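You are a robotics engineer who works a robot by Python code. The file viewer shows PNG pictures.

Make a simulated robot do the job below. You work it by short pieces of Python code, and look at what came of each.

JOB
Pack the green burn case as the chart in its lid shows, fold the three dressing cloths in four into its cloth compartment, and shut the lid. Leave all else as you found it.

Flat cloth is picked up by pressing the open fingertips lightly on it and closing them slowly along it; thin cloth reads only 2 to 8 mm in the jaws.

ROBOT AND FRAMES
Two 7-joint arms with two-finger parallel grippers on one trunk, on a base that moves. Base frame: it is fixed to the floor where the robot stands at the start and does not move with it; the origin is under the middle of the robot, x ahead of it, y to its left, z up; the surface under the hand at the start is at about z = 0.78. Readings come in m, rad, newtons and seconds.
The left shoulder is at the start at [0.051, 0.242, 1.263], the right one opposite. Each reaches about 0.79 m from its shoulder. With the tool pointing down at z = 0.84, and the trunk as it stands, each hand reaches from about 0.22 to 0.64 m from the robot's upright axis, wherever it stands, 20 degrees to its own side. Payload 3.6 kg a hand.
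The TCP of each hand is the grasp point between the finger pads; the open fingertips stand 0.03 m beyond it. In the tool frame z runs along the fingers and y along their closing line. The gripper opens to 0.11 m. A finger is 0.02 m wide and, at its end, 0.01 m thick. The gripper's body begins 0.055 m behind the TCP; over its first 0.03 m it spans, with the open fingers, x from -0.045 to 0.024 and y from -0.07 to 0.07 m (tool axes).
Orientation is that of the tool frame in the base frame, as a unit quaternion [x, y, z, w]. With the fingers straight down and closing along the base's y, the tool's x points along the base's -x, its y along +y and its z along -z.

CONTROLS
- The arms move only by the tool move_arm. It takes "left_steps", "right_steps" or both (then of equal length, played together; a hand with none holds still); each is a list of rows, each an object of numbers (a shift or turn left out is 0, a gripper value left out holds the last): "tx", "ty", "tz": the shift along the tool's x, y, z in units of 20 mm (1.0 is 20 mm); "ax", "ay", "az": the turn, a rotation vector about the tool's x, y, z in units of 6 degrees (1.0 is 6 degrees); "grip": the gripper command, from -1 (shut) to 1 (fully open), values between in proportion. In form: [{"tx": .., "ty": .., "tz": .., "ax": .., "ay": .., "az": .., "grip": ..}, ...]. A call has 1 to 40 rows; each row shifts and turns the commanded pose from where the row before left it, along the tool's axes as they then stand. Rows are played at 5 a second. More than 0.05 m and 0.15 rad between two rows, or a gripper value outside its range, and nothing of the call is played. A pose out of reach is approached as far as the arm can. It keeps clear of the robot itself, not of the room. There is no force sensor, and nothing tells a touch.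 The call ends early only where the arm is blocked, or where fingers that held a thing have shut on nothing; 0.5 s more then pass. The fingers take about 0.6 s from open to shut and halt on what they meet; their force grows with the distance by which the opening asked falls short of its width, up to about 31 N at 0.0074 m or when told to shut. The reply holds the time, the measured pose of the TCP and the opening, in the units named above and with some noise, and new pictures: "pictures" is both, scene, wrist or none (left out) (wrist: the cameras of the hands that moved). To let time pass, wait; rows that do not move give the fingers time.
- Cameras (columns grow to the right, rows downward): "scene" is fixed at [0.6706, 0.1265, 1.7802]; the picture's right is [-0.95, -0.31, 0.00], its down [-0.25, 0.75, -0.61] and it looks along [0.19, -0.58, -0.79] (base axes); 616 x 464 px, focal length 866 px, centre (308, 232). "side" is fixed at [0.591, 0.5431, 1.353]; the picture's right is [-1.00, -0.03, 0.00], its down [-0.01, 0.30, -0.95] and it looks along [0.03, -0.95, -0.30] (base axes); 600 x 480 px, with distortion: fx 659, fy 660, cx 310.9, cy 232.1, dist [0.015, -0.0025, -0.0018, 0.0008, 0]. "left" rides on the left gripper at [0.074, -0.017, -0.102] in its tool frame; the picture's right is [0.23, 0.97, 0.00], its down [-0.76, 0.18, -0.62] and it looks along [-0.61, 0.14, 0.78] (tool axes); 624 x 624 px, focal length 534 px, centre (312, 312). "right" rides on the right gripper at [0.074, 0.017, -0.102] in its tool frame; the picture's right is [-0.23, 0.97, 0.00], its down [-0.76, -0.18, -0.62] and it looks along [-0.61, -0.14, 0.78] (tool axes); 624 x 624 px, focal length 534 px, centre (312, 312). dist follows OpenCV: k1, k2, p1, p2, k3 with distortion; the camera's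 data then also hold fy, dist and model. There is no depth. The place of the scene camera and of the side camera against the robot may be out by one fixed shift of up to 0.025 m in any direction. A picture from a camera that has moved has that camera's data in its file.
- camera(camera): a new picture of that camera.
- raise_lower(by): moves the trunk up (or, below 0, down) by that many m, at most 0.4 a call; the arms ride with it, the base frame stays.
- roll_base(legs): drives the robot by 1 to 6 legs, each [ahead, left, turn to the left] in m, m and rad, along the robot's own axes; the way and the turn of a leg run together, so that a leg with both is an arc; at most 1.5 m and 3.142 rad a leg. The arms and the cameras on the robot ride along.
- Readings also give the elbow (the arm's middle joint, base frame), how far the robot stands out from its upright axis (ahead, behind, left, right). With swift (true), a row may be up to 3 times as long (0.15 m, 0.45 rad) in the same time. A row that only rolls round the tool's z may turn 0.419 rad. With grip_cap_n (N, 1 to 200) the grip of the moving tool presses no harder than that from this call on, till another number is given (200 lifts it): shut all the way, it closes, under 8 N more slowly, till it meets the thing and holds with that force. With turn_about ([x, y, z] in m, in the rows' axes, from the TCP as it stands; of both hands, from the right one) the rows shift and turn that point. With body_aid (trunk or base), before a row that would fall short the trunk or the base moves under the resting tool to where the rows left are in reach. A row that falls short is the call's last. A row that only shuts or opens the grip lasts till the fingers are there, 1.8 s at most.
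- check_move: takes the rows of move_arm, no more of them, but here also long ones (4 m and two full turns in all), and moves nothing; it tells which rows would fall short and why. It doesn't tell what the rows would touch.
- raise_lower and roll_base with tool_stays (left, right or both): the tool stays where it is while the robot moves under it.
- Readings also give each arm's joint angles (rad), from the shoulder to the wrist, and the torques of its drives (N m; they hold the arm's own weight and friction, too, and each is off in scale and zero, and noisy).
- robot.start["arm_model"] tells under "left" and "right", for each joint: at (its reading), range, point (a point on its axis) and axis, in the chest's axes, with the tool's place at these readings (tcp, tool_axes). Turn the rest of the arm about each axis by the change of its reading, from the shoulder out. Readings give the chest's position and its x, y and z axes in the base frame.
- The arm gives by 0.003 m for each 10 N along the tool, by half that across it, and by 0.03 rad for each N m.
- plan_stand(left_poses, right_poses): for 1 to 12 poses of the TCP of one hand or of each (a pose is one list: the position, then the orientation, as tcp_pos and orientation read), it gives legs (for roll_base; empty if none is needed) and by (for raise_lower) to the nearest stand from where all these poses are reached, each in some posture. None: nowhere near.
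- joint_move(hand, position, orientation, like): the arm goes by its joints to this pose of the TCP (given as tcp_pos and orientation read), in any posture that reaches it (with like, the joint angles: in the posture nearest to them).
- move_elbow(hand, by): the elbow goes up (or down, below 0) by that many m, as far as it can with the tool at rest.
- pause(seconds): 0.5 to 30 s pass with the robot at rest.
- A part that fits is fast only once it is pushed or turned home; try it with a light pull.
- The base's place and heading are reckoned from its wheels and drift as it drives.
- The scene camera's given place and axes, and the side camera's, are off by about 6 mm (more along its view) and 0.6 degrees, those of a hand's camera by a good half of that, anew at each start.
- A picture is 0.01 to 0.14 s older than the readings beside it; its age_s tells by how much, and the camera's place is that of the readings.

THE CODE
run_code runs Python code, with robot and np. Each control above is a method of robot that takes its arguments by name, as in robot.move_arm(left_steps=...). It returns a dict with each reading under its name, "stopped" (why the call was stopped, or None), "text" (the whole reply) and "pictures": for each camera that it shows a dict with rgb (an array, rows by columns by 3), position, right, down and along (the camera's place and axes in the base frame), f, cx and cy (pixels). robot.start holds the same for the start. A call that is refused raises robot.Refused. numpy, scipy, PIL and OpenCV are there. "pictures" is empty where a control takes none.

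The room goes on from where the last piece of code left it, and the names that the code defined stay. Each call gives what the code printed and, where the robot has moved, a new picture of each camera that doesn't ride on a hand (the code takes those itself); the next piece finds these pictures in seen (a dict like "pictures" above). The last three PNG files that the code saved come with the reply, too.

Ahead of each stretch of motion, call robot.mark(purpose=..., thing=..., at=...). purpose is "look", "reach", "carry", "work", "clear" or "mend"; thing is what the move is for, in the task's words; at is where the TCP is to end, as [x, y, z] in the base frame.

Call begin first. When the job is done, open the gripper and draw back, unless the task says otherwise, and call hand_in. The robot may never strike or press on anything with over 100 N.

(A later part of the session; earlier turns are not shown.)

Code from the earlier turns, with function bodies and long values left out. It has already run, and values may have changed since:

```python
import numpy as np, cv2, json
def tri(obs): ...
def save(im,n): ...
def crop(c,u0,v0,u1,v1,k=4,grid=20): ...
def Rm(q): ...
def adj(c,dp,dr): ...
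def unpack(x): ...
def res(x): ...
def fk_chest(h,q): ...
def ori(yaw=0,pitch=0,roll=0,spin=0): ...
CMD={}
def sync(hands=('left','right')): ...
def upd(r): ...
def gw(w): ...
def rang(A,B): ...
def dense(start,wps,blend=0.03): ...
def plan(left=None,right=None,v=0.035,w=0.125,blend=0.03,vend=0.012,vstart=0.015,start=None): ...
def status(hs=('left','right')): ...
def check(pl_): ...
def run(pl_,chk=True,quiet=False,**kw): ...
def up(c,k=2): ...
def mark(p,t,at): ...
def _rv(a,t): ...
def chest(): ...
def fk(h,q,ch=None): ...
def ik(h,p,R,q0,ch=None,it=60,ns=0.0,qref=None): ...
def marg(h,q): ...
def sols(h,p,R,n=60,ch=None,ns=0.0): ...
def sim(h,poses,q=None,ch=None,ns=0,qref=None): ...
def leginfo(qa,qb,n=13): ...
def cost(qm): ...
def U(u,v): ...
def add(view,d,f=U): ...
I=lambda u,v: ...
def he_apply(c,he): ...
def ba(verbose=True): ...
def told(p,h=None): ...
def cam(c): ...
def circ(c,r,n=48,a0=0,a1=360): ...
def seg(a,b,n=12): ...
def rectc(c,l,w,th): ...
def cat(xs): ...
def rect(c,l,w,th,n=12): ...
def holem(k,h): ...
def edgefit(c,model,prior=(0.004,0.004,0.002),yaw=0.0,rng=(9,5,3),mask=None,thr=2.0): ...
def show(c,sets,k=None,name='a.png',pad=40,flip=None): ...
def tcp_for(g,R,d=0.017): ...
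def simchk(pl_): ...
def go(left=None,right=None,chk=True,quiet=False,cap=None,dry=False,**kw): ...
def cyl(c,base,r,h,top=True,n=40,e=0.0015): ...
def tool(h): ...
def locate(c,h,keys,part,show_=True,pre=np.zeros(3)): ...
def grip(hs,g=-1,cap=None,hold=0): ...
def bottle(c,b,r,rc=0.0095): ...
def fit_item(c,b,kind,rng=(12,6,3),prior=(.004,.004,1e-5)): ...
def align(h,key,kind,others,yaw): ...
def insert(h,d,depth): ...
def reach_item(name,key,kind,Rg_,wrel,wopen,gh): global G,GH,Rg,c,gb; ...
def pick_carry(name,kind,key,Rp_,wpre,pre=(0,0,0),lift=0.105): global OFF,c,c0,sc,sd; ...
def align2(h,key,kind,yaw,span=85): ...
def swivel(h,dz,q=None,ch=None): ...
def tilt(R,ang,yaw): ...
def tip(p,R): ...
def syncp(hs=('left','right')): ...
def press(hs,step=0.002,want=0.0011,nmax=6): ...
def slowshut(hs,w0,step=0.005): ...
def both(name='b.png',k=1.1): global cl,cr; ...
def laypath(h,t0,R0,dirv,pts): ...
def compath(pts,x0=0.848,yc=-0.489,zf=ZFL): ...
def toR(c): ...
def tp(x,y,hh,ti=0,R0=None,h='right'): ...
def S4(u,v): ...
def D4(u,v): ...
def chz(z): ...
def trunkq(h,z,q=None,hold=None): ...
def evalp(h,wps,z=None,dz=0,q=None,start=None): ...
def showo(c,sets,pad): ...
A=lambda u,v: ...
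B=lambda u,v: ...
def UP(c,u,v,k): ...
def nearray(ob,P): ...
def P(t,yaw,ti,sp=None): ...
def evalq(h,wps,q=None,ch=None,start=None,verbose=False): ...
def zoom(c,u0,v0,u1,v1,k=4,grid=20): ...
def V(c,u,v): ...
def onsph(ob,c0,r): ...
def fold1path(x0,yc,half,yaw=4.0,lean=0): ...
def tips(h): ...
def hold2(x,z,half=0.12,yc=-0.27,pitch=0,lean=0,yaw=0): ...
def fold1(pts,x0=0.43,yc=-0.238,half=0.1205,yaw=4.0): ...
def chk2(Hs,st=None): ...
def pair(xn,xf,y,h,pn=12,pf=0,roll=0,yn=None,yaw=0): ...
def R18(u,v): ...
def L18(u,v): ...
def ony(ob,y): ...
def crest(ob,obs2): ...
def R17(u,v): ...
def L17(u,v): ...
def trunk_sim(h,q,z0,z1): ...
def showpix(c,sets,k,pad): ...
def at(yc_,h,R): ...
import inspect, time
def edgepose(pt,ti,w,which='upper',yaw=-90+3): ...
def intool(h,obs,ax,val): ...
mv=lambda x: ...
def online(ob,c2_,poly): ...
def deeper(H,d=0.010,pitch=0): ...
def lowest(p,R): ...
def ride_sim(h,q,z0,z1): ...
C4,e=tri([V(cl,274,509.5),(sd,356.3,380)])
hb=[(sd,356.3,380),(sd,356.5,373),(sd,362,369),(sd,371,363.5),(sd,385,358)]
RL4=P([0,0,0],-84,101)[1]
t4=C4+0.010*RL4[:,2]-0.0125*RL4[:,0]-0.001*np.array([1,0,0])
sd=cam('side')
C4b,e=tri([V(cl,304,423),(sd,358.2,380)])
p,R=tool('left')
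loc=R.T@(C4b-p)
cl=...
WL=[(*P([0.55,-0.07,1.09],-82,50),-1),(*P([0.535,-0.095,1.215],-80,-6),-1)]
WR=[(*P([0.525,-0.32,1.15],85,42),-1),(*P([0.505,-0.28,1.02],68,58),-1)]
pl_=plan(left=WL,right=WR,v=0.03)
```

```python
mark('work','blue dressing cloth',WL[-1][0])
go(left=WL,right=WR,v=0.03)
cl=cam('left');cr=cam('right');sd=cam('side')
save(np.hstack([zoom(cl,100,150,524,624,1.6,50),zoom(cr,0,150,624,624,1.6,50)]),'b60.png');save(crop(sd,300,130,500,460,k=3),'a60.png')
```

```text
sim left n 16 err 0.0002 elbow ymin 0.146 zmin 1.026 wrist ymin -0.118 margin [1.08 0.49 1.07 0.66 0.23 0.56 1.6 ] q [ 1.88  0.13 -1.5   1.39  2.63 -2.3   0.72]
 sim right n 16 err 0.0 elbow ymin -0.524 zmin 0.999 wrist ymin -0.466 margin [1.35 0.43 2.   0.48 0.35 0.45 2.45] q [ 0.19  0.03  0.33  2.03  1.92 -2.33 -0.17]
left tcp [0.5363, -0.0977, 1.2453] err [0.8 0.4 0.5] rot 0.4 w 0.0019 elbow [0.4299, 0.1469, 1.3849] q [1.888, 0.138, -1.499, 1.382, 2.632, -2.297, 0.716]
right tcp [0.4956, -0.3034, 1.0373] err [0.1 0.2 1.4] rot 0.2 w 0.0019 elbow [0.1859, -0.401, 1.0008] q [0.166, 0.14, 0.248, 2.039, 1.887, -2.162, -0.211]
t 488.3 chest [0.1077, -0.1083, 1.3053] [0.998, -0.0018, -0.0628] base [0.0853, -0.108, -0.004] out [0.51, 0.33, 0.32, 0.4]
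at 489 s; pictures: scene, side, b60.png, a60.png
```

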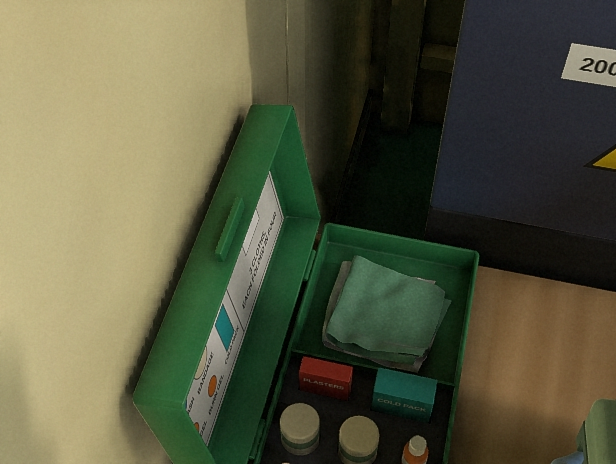

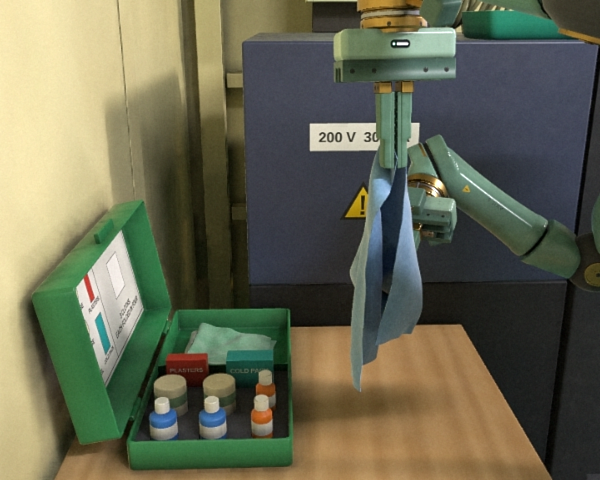

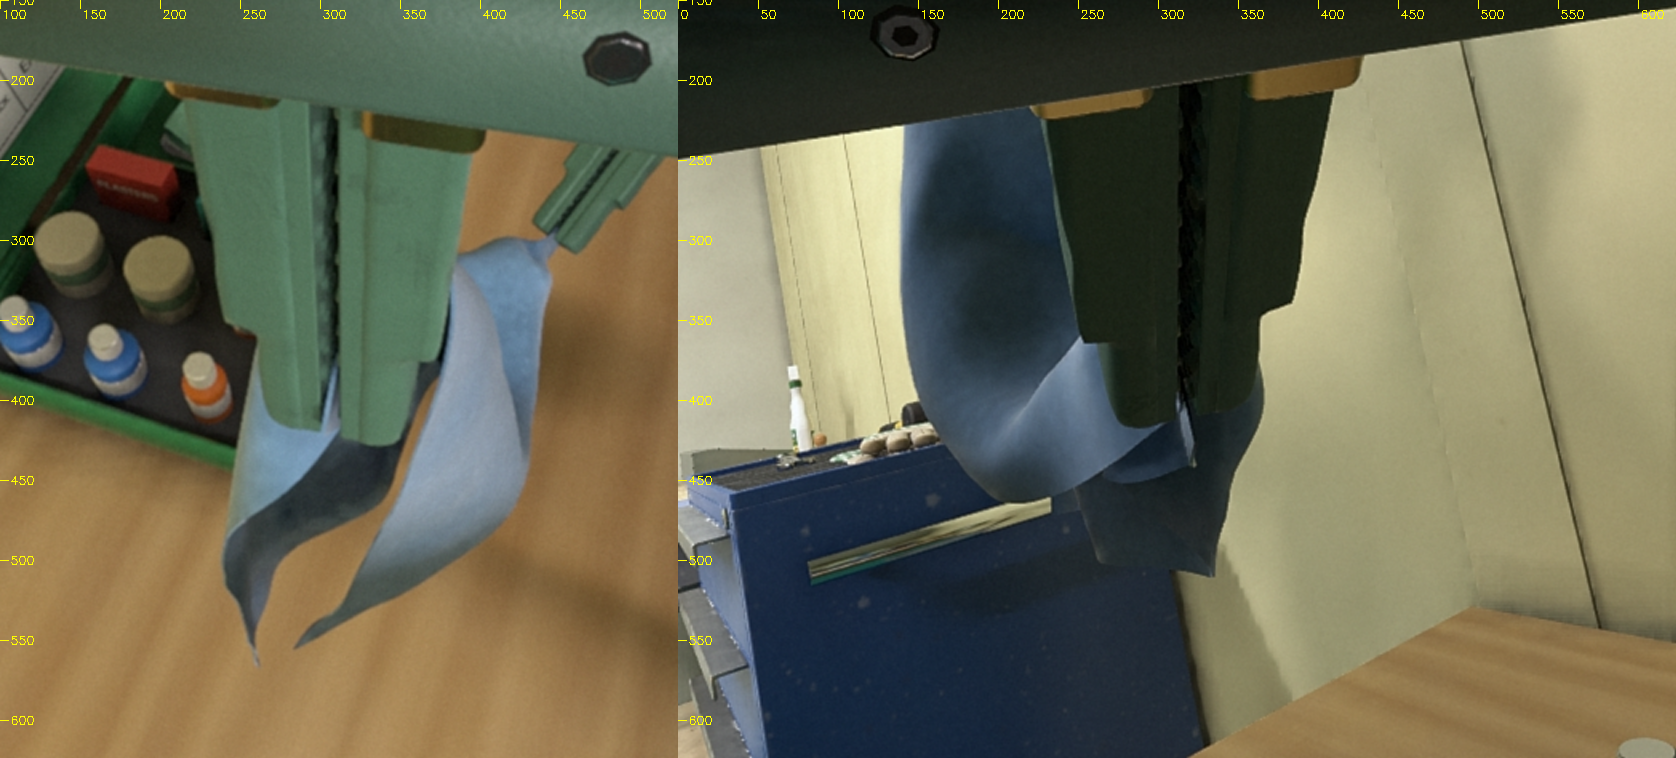

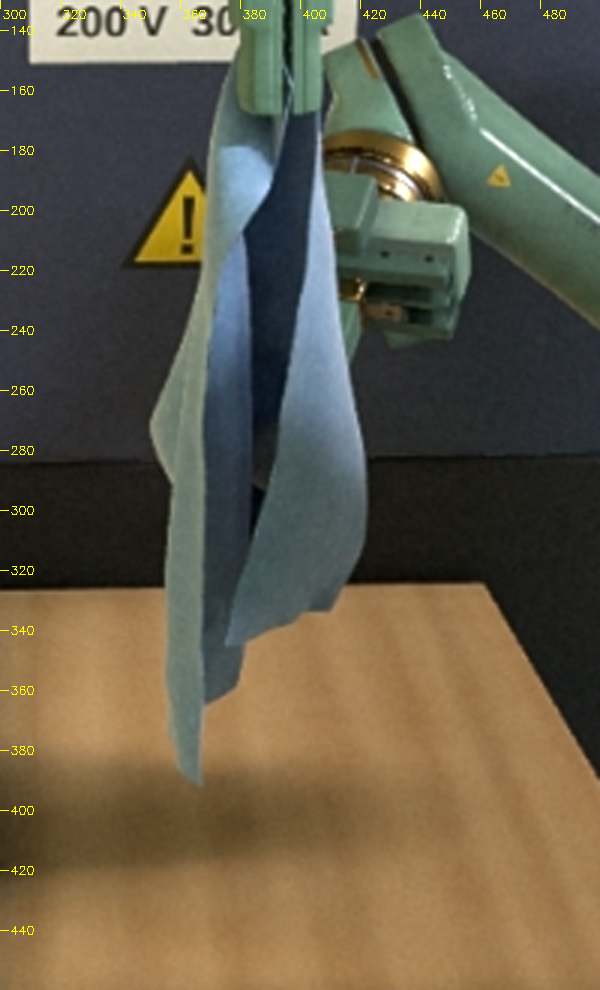

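```python
mark('clear','blue dressing cloth',CMD['right'][0])
grip('right',gw(0.035))
upd(robot.pause(seconds=1.5));time.sleep(1.0)
cl=cam('left');cr=cam('right');sd=cam('side')
save(np.hstack([zoom(cl,100,150,524,624,1.6,50),zoom(cr,0,150,624,624,1.6,50)]),'b61.png');save(crop(sd,300,130,500,480,k=3),'a61.png')
```

```text
grip [0.035] t 489.9 None
at 493 s; pictures: scene, side, b61.png, a61.png
```

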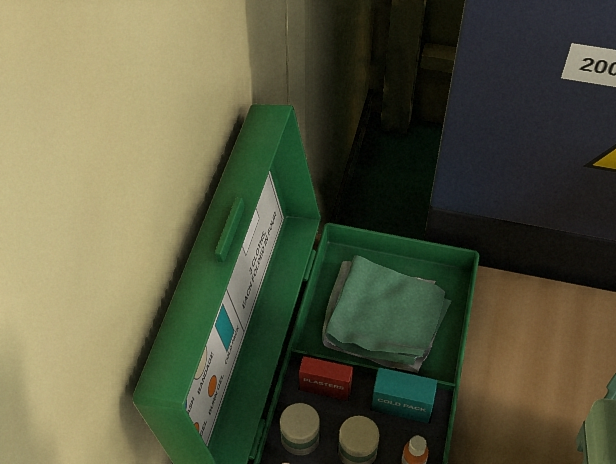

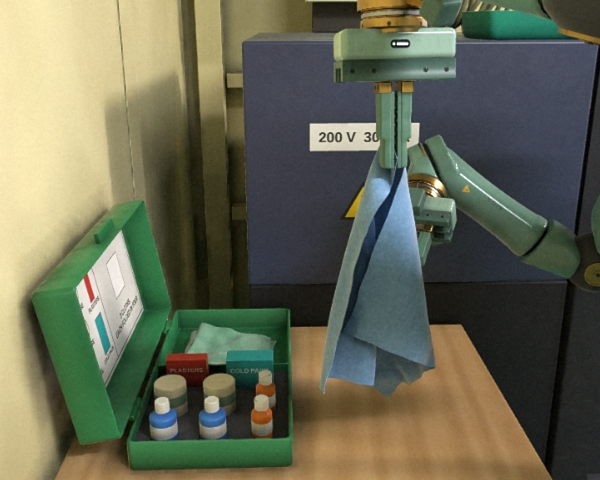

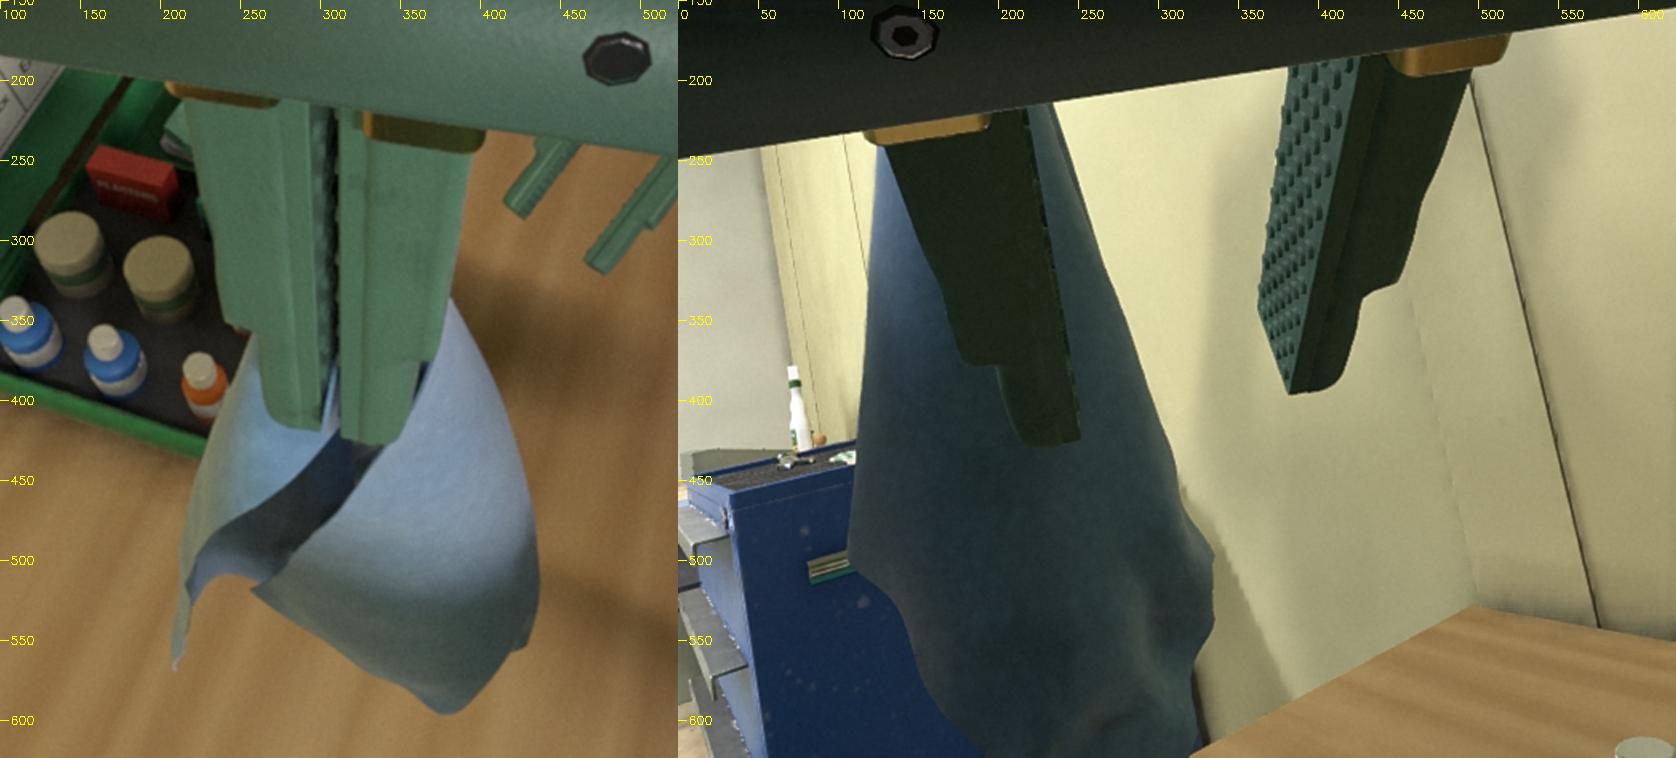

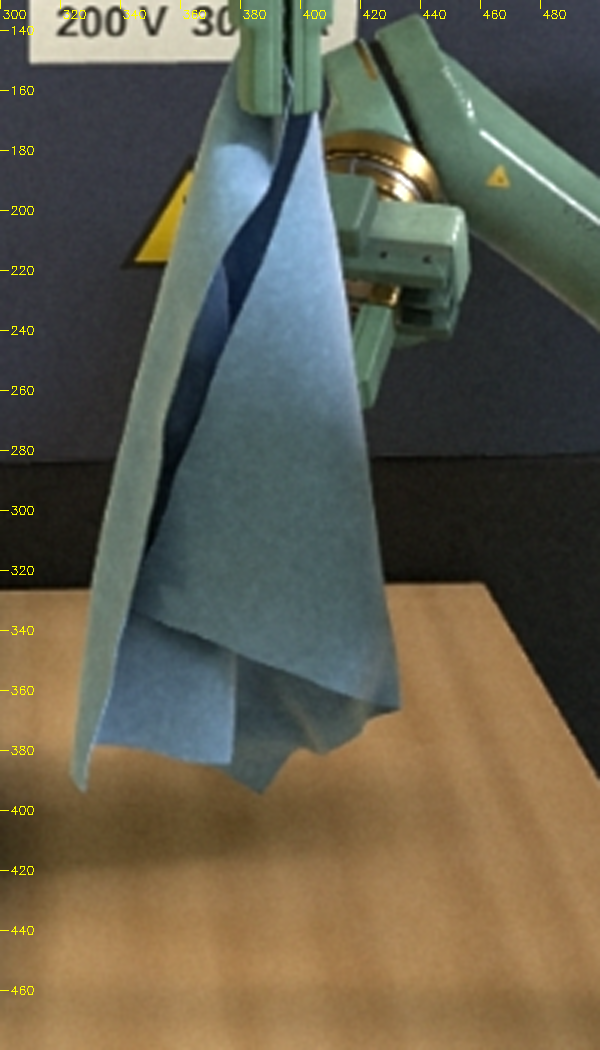

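```python
cl=cam('left');cr=cam('right');sd=cam('side');cl6=cl;sd6=sd;tl=tips('left');print(tl)
save(np.hstack([zoom(cl,180,420,450,610,4,20),np.pad(crop(sd,315,290,445,400,6,10),((0,100),(0,0),(0,0)))]),'b62.png')
for n,a,b in (('C3',(208,568),(327,393)),('C2',(257,518),(344,332)),('bend',(380,597),(433,366)),('C3 root',(235,508),(377,384))):
    p,e=tri([V(cl,*a),(sd,*b)]);print(n,p,e,np.linalg.norm(p-tl).round(3))
```

```text
[ 0.5354 -0.095   1.2153]
C3 [ 0.5977 -0.0522  0.9773] [0.0016, 0.0016] 0.25
C2 [ 0.5759 -0.0849  1.0316] [0.0059, 0.0059] 0.188
bend [ 0.4876 -0.0765  0.9987] [0.0025, 0.0025] 0.223
C3 root [ 0.5696 -0.084   0.9813] [0.0266, 0.0266] 0.237
at 497 s; pictures: b62.png
```

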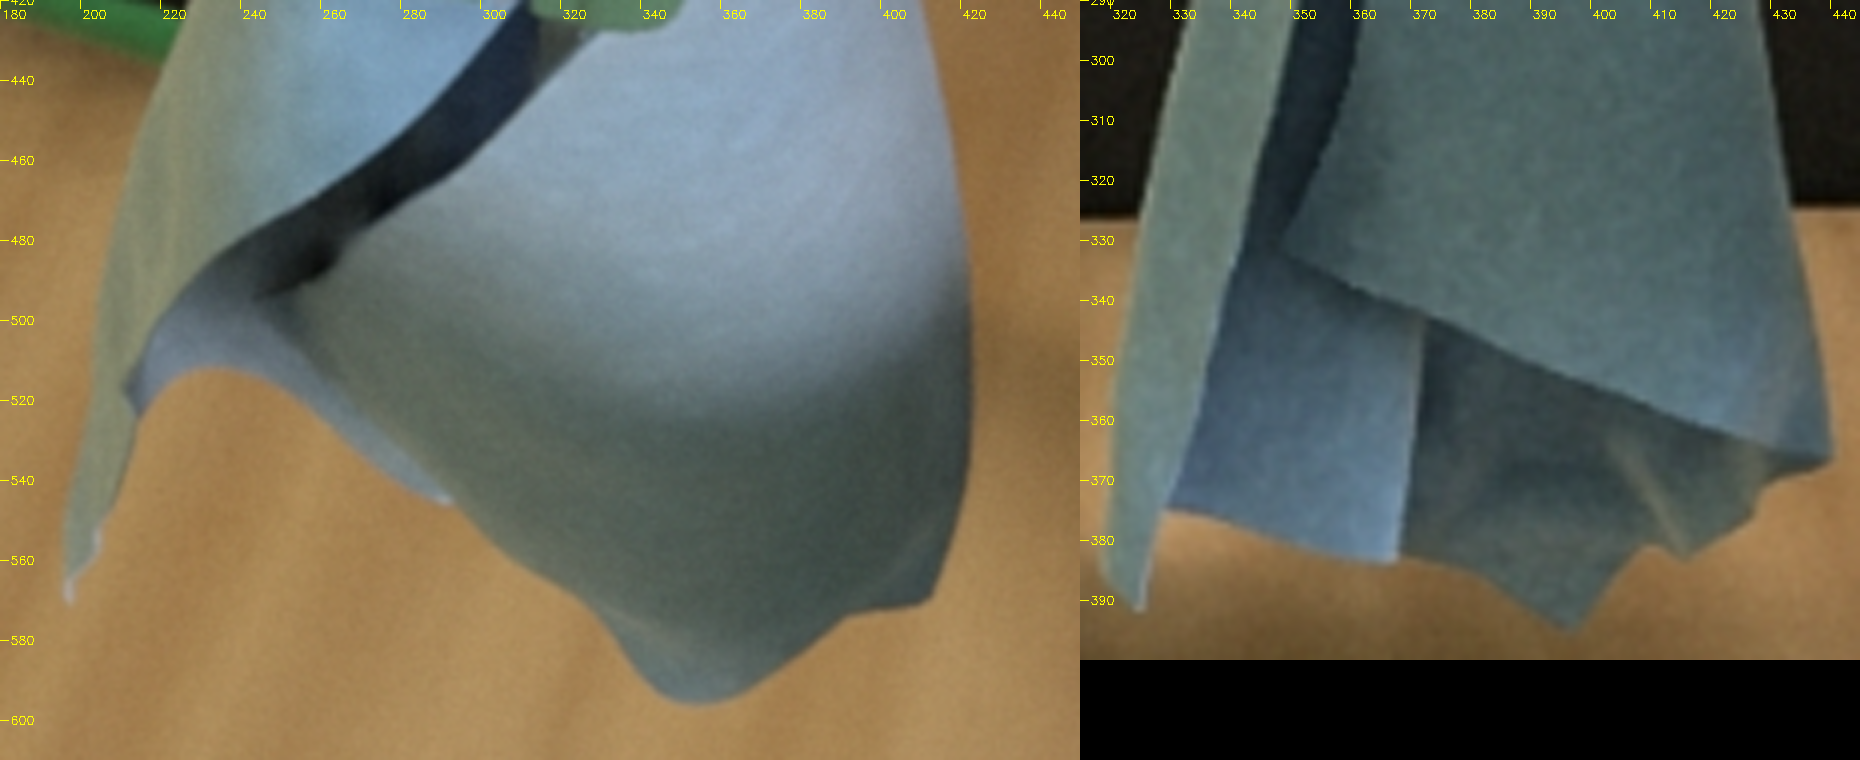

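```python
for spin,ti,tdir in ((-180,45,0),(-200,45,-20),(-215,45,-35),(-200,55,-20)):
    WL=[P([0.56,-0.10,1.215],tdir+20,ti*0.45,(-80+spin)/2),P([0.585,-0.11,1.215],tdir,ti,spin)]
    print(spin,ti);ql=evalq('left',WL)
    print(check(plan(left=WL))[:150])
```

```text
-180 45
left err 0.0001 elbow min [0.426 0.131 1.21 ] end [0.426 0.131 1.21 ] wrist ymin -0.13 marg [1.09 0.47 1.09 0.6  0.27 0.02 2.31] q [ 1.28  0.07 -1.    1.92  1.73 -2.84 -0.69]
every row is in reach
-200 45
left err 0.0002 elbow min [0.385 0.094 1.13 ] end [0.385 0.094 1.13 ] wrist ymin -0.12 marg [1.1  0.33 1.1  0.5  0.28 0.05 1.51] q [ 0.96 -0.07 -0.62  2.01  1.4  -2.7  -1.49]
every row is in reach
-215 45
left err 0.0001 elbow min [0.371 0.083 1.114] end [0.371 0.083 1.114] wrist ymin -0.118 marg [1.1  0.28 1.1  0.5  0.28 0.09 1.1 ] q [ 0.89 -0.12 -0.44  2.01  1.43 -2.61 -1.9 ]
every row is in reach
-200 55
left err 0.0001 elbow min [0.398 0.141 1.149] end [0.398 0.167 1.149] wrist ymin -0.122 marg [1.1  0.5  1.09 0.38 0.28 0.17 1.45] q [ 1.05  0.18 -0.85  2.13  1.15 -2.24 -1.55]
every row is in reach
at 498 s; pictures: scene, side
```

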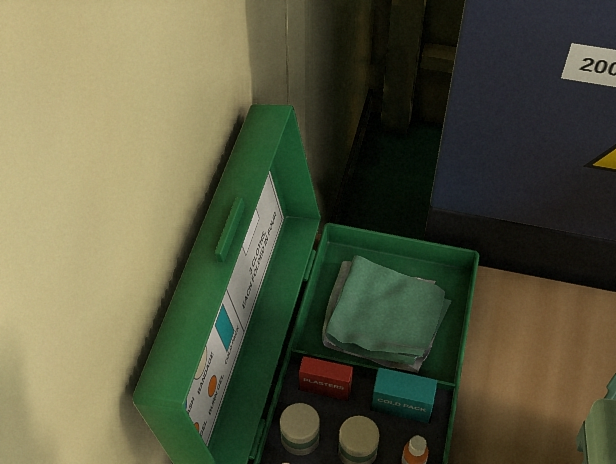

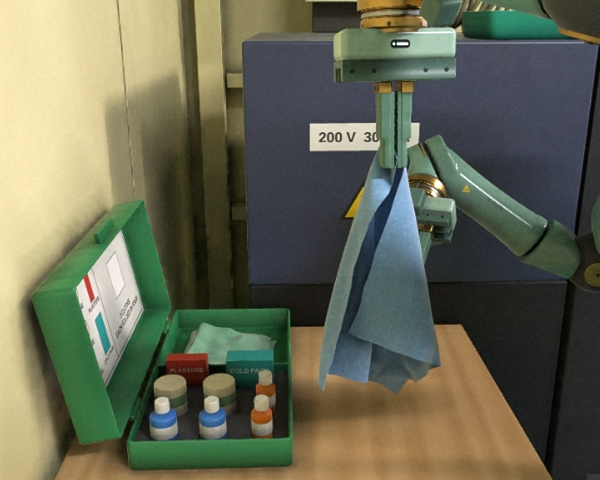

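```python
WL=[(*P([0.555,-0.10,1.225],0,28,-140),-1),(*P([0.575,-0.11,1.23],-15,55,-205),-1)]
evalq('left',WL)
mark('work','blue dressing cloth',WL[-1][0])
go(left=WL,w=0.125)
upd(robot.pause(seconds=1.5));time.sleep(1.0)
cl=cam('left');cr=cam('right');sd=cam('side');sc=cam('scene')
save(np.hstack([zoom(cl,100,150,524,624,1.6,50),zoom(cr,0,150,624,624,1.6,50)]),'b63.png');save(crop(sd,270,130,470,480,k=3),'a63.png')
```

```text
left err 0.0002 elbow min [0.403 0.13  1.154] end [0.403 0.144 1.155] wrist ymin -0.123 marg [1.09 0.46 1.09 0.38 0.28 0.07 1.49] q [ 1.07  0.11 -0.85  2.14  1.25 -2.49 -1.51]
 sim left n 19 err 0.0002 elbow ymin 0.13 zmin 1.154 wrist ymin -0.123 margin [1.09 0.46 1.09 0.38 0.28 0.07 1.49] q [ 1.07  0.11 -0.85  2.14  1.25 -2.49 -1.51]
left tcp [0.5513, -0.1028, 1.2478] err [0.  0.8 0.6] rot 0.3 w 0.0019 elbow [0.4252, 0.1971, 1.23] q [1.347, 0.288, -1.11, 2.138, 1.337, -2.236, -1.356]
t 501.7 chest [0.1076, -0.1079, 1.3049] [0.998, -0.0018, -0.0629] base [0.0853, -0.108, -0.004] out [0.5, 0.33, 0.37, 0.4]
at 505 s; pictures: scene, side, b63.png, a63.png
```

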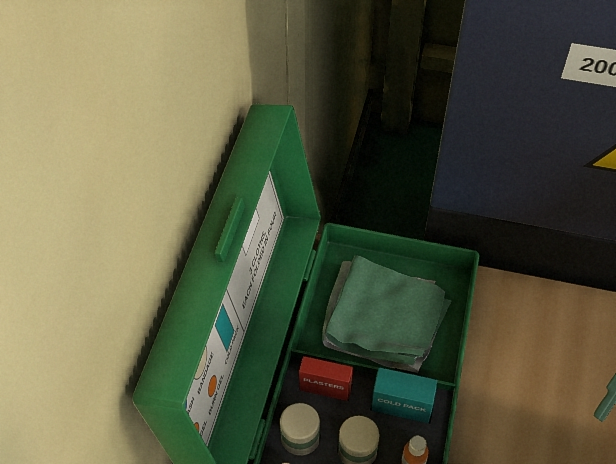

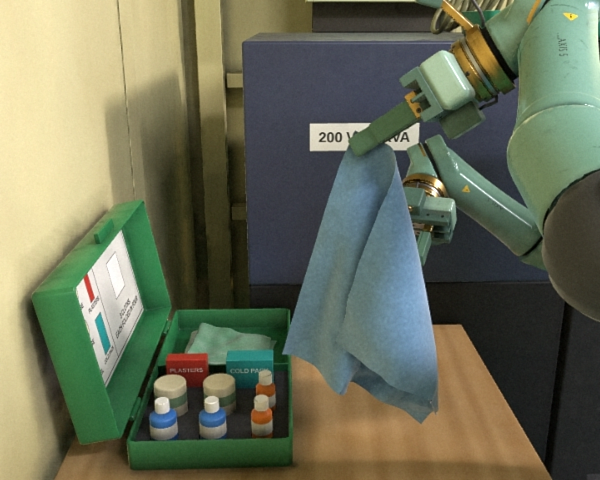

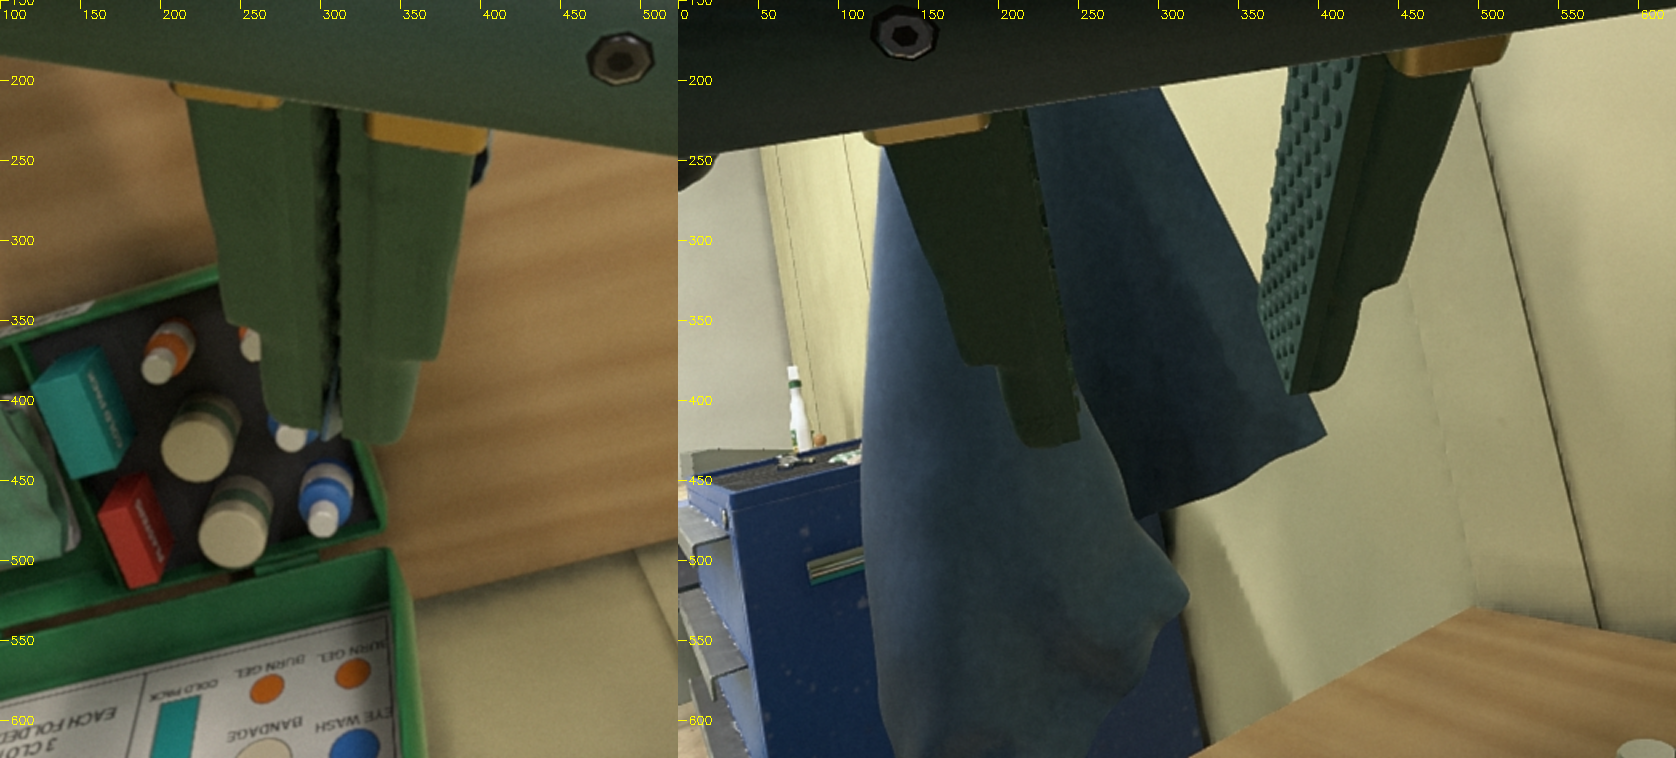

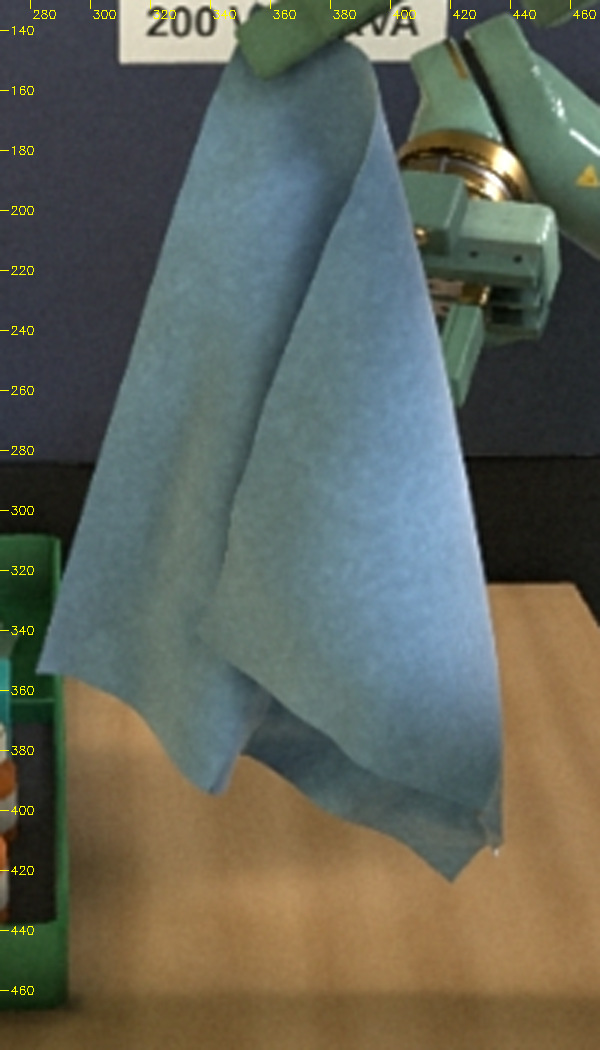

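```python
cl=cam('left');cr=cam('right');sd=cam('side');cr7=cr;sd7=sd;tl7=tips('left')
save(np.hstack([crop(sd,270,180,400,400,4,10),np.pad(np.clip(zoom(cr,240,300,440,500,4,20).astype(float)*2,0,255).astype(np.uint8),((0,80),(0,0),(0,0)))]),'a64.png')
for d in (-70,-85,-100,-115):
    WL=[P([0.555,-0.10,1.23],-15+d/2,55,-205+d/2),P([0.53,-0.10,1.225],-15+d,55,-205+d)]
    print(d);ql=evalq('left',WL)
```

```text
-70
left err 0.0056 elbow min [0.377 0.204 1.129] end [0.377 0.204 1.129] wrist ymin -0.041 marg [1.66 0.67 1.51 0.31 0.8  0.78 0.02] q [ 0.93  0.27 -0.4   1.91  2.06 -2.02 -2.98]
-85
left err 0.0072 elbow min [0.38  0.15  1.125] end [0.388 0.15  1.131] wrist ymin -0.041 marg [1.66 0.48 1.51 0.32 0.49 0.4  0.02] q [ 0.96  0.08 -0.25  1.7   2.38 -2.47 -2.98]
-100
left err 0.0081 elbow min [0.381 0.138 1.127] end [0.404 0.138 1.158] wrist ymin -0.041 marg [1.66 0.44 1.51 0.33 0.15 0.12 0.02] q [ 1.06  0.04 -0.27  1.46  2.71 -2.74 -2.98]
-115
left err 0.0675 elbow min [0.382 0.133 1.128] end [0.422 0.143 1.198] wrist ymin -0.043 marg [1.66 0.43 1.5  0.33 0.02 0.02 0.02] q [ 1.2   0.07 -0.44  1.2   2.84 -2.84 -2.98]
at 505 s; pictures: a64.png
```

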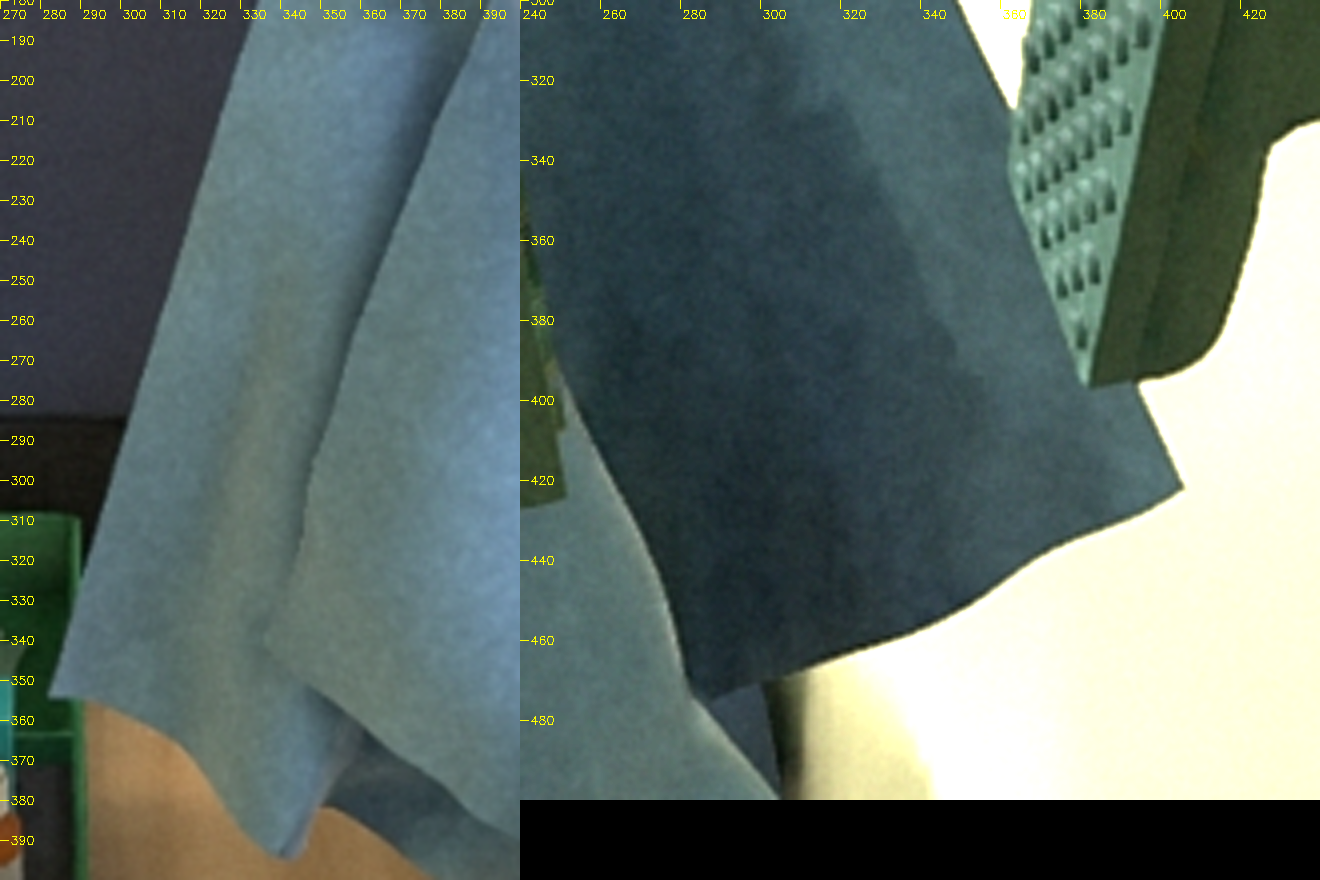

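```python
print('C3',tri([V(cr,406,422),(sd,282.5,353.5)]),'root',tri([V(cr,287,474),(sd,341,394)]),[onsph((sd,336,340),tl7,r_)[1] for r_ in (0.2,0.21,0.22)])
for dz in (0,0.08,0.15):
  q0=swivel('left',dz) if dz else None
  for spin,ti,tdir in ((-280,50,-60),(-290,45,-70),(-295,35,-65)):
    WL=[P([0.56,-0.10,1.23],(-15+tdir)/2,(55+ti)/2,(-205+spin)/2),P([0.54,-0.10,1.225],tdir,ti,spin)]
    print(dz,spin,ti,tdir,end=' ');ql=evalq('left',WL,q0)
```

```text
C3 (array([ 0.6511, -0.1326,  0.9788]), [0.002, 0.002]) root (array([ 0.5834, -0.0823,  0.9583]), [0.0004, 0.0004]) [array([ 0.5905, -0.0537,  1.0393]), array([ 0.5901, -0.0868,  1.0225]), array([ 0.5898, -0.109 ,  1.0112])]
0 -280 50 -60 left err 0.0179 elbow min [0.388 0.21  1.193] end [0.388 0.267 1.193] wrist ymin -0.048 marg [1.64 0.73 1.48 0.31 1.18 0.73 0.02] q [ 1.16  0.51 -0.78  2.12  1.68 -1.67 -2.98]
0 -290 45 -70 left err 0.0172 elbow min [0.388 0.153 1.13 ] end [0.388 0.153 1.13 ] wrist ymin -0.047 marg [1.64 0.5  1.49 0.34 0.86 0.4  0.02] q [ 0.96  0.09 -0.36  1.98  2.   -2.47 -2.98]
0 -295 35 -65 left err 0.0048 elbow min [0.41  0.182 1.182] end [0.412 0.182 1.182] wrist ymin -0.05 marg [1.63 0.61 1.48 0.36 0.8  0.45 0.02] q [ 1.15  0.21 -0.59  1.92  2.07 -2.42 -2.98]
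0.08 -280 50 -60 left err 0.0262 elbow min [0.385 0.236 1.262] end [0.385 0.306 1.262] wrist ymin -0.048 marg [1.36 0.83 1.21 0.31 1.2  0.99 0.02] q [ 1.42  0.67 -1.1   2.12  1.66 -1.33 -2.98]
0.08 -290 45 -70 left err 0.0295 elbow min [0.389 0.159 1.133] end [0.389 0.159 1.133] wrist ymin -0.047 marg [1.36 0.52 1.21 0.34 0.87 0.44 0.02] q [ 0.97  0.11 -0.38  1.98  1.99 -2.43 -2.98]
0.08 -295 35 -65 left err 0.0124 elbow min [0.405 0.183 1.182] end [0.412 0.183 1.182] wrist ymin -0.05 marg [1.35 0.61 1.21 0.36 0.8  0.45 0.02] q [ 1.15  0.21 -0.59  1.92  2.06 -2.41 -2.98]
0.15 -280 50 -60 left err 0.0323 elbow min [0.376 0.241 1.325] end [0.377 0.321 1.325] wrist ymin -0.048 marg [1.1  0.85 0.95 0.31 1.22 1.23 0.02] q [ 1.7   0.74 -1.43  2.12  1.65 -1.04 -2.98]
0.15 -290 45 -70 left err 0.0384 elbow min [0.381 0.168 1.136] end [0.39  0.168 1.136] wrist ymin -0.047 marg [1.1  0.54 0.95 0.34 0.88 0.49 0.02] q [ 0.98  0.14 -0.4   1.98  1.98 -2.37 -2.98]
0.15 -295 35 -65 left err 0.0174 elbow min [0.392 0.183 1.182] end [0.412 0.183 1.182] wrist ymin -0.05 marg [1.09 0.61 0.95 0.36 0.8  0.45 0.02] q [ 1.15  0.21 -0.59  1.92  2.06 -2.41 -2.98]
at 505 s; pictures: none, as the robot has not moved
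```

```python
WL=[(*P([0.555,-0.095,1.228],-45,52,-237),-1),(*P([0.535,-0.085,1.225],-75,48,-270),-1)]
evalq('left',WL);print(check(plan(left=WL)))
WR=[(*P([0.535,-0.275,1.035],78,60),gw(0.035)),(*P([0.565,-0.26,1.05],90,62),gw(0.035))]
evalq('right',WR)
mark('work','blue dressing cloth',WL[-1][0])
go(left=WL,right=WR,w=0.11)
upd(robot.pause(seconds=1.5));time.sleep(1.0)
cl=cam('left');cr=cam('right');sd=cam('side');sc=cam('scene')
save(np.clip(zoom(cr,50,180,574,624,2.2,20).astype(float)*1.8,0,255).astype(np.uint8),'b65.png');save(crop(sd,300,130,500,480,k=3),'a65.png')
```

```text
left err 0.0004 elbow min [0.384 0.215 1.203] end [0.385 0.282 1.204] wrist ymin -0.041 marg [1.65 0.75 1.5  0.31 0.9  0.77 0.02] q [ 1.18  0.56 -0.76  1.99  1.97 -1.65 -2.98]
every row is in reach
right err 0.0 elbow min [ 0.207 -0.432  1.007] end [ 0.295 -0.432  1.052] wrist ymin -0.46 marg [1.39 0.58 2.35 0.57 0.64 0.56 2.66] q [ 0.56  0.26  0.04  1.52  2.22 -2.3  -0.34]
 sim left n 11 err 0.0003 elbow ymin 0.211 zmin 1.203 wrist ymin -0.045 margin [1.65 0.74 1.49 0.31 0.9  0.74 0.02] q [ 1.18  0.56 -0.76  1.99  1.97 -1.65 -2.98]
 sim right n 11 err 0.0 elbow ymin -0.431 zmin 1.003 wrist ymin -0.46 margin [1.35 0.55 2.33 0.52 0.64 0.55 2.66] q [ 0.56  0.26  0.04  1.52  2.22 -2.31 -0.34]
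left tcp [0.5296, -0.0636, 1.2457] err [ 0.4 -0.1  0.6] rot 0.4 w 0.0019 elbow [0.3849, 0.2821, 1.204] q [1.185, 0.56, -0.761, 1.988, 1.969, -1.651, -2.976]
right tcp [0.5656, -0.286, 1.0654] err [0.6 0.5 1.3] rot 0.3 w 0.035 elbow [0.2948, -0.4322, 1.0538] q [0.559, 0.264, 0.035, 1.52, 2.227, -2.304, -0.335]
t 507.7 chest [0.1076, -0.1082, 1.3054] [0.998, -0.0017, -0.0627] base [0.0853, -0.108, -0.004] out [0.54, 0.33, 0.46, 0.4]
at 511 s; pictures: scene, side, b65.png, a65.png
```

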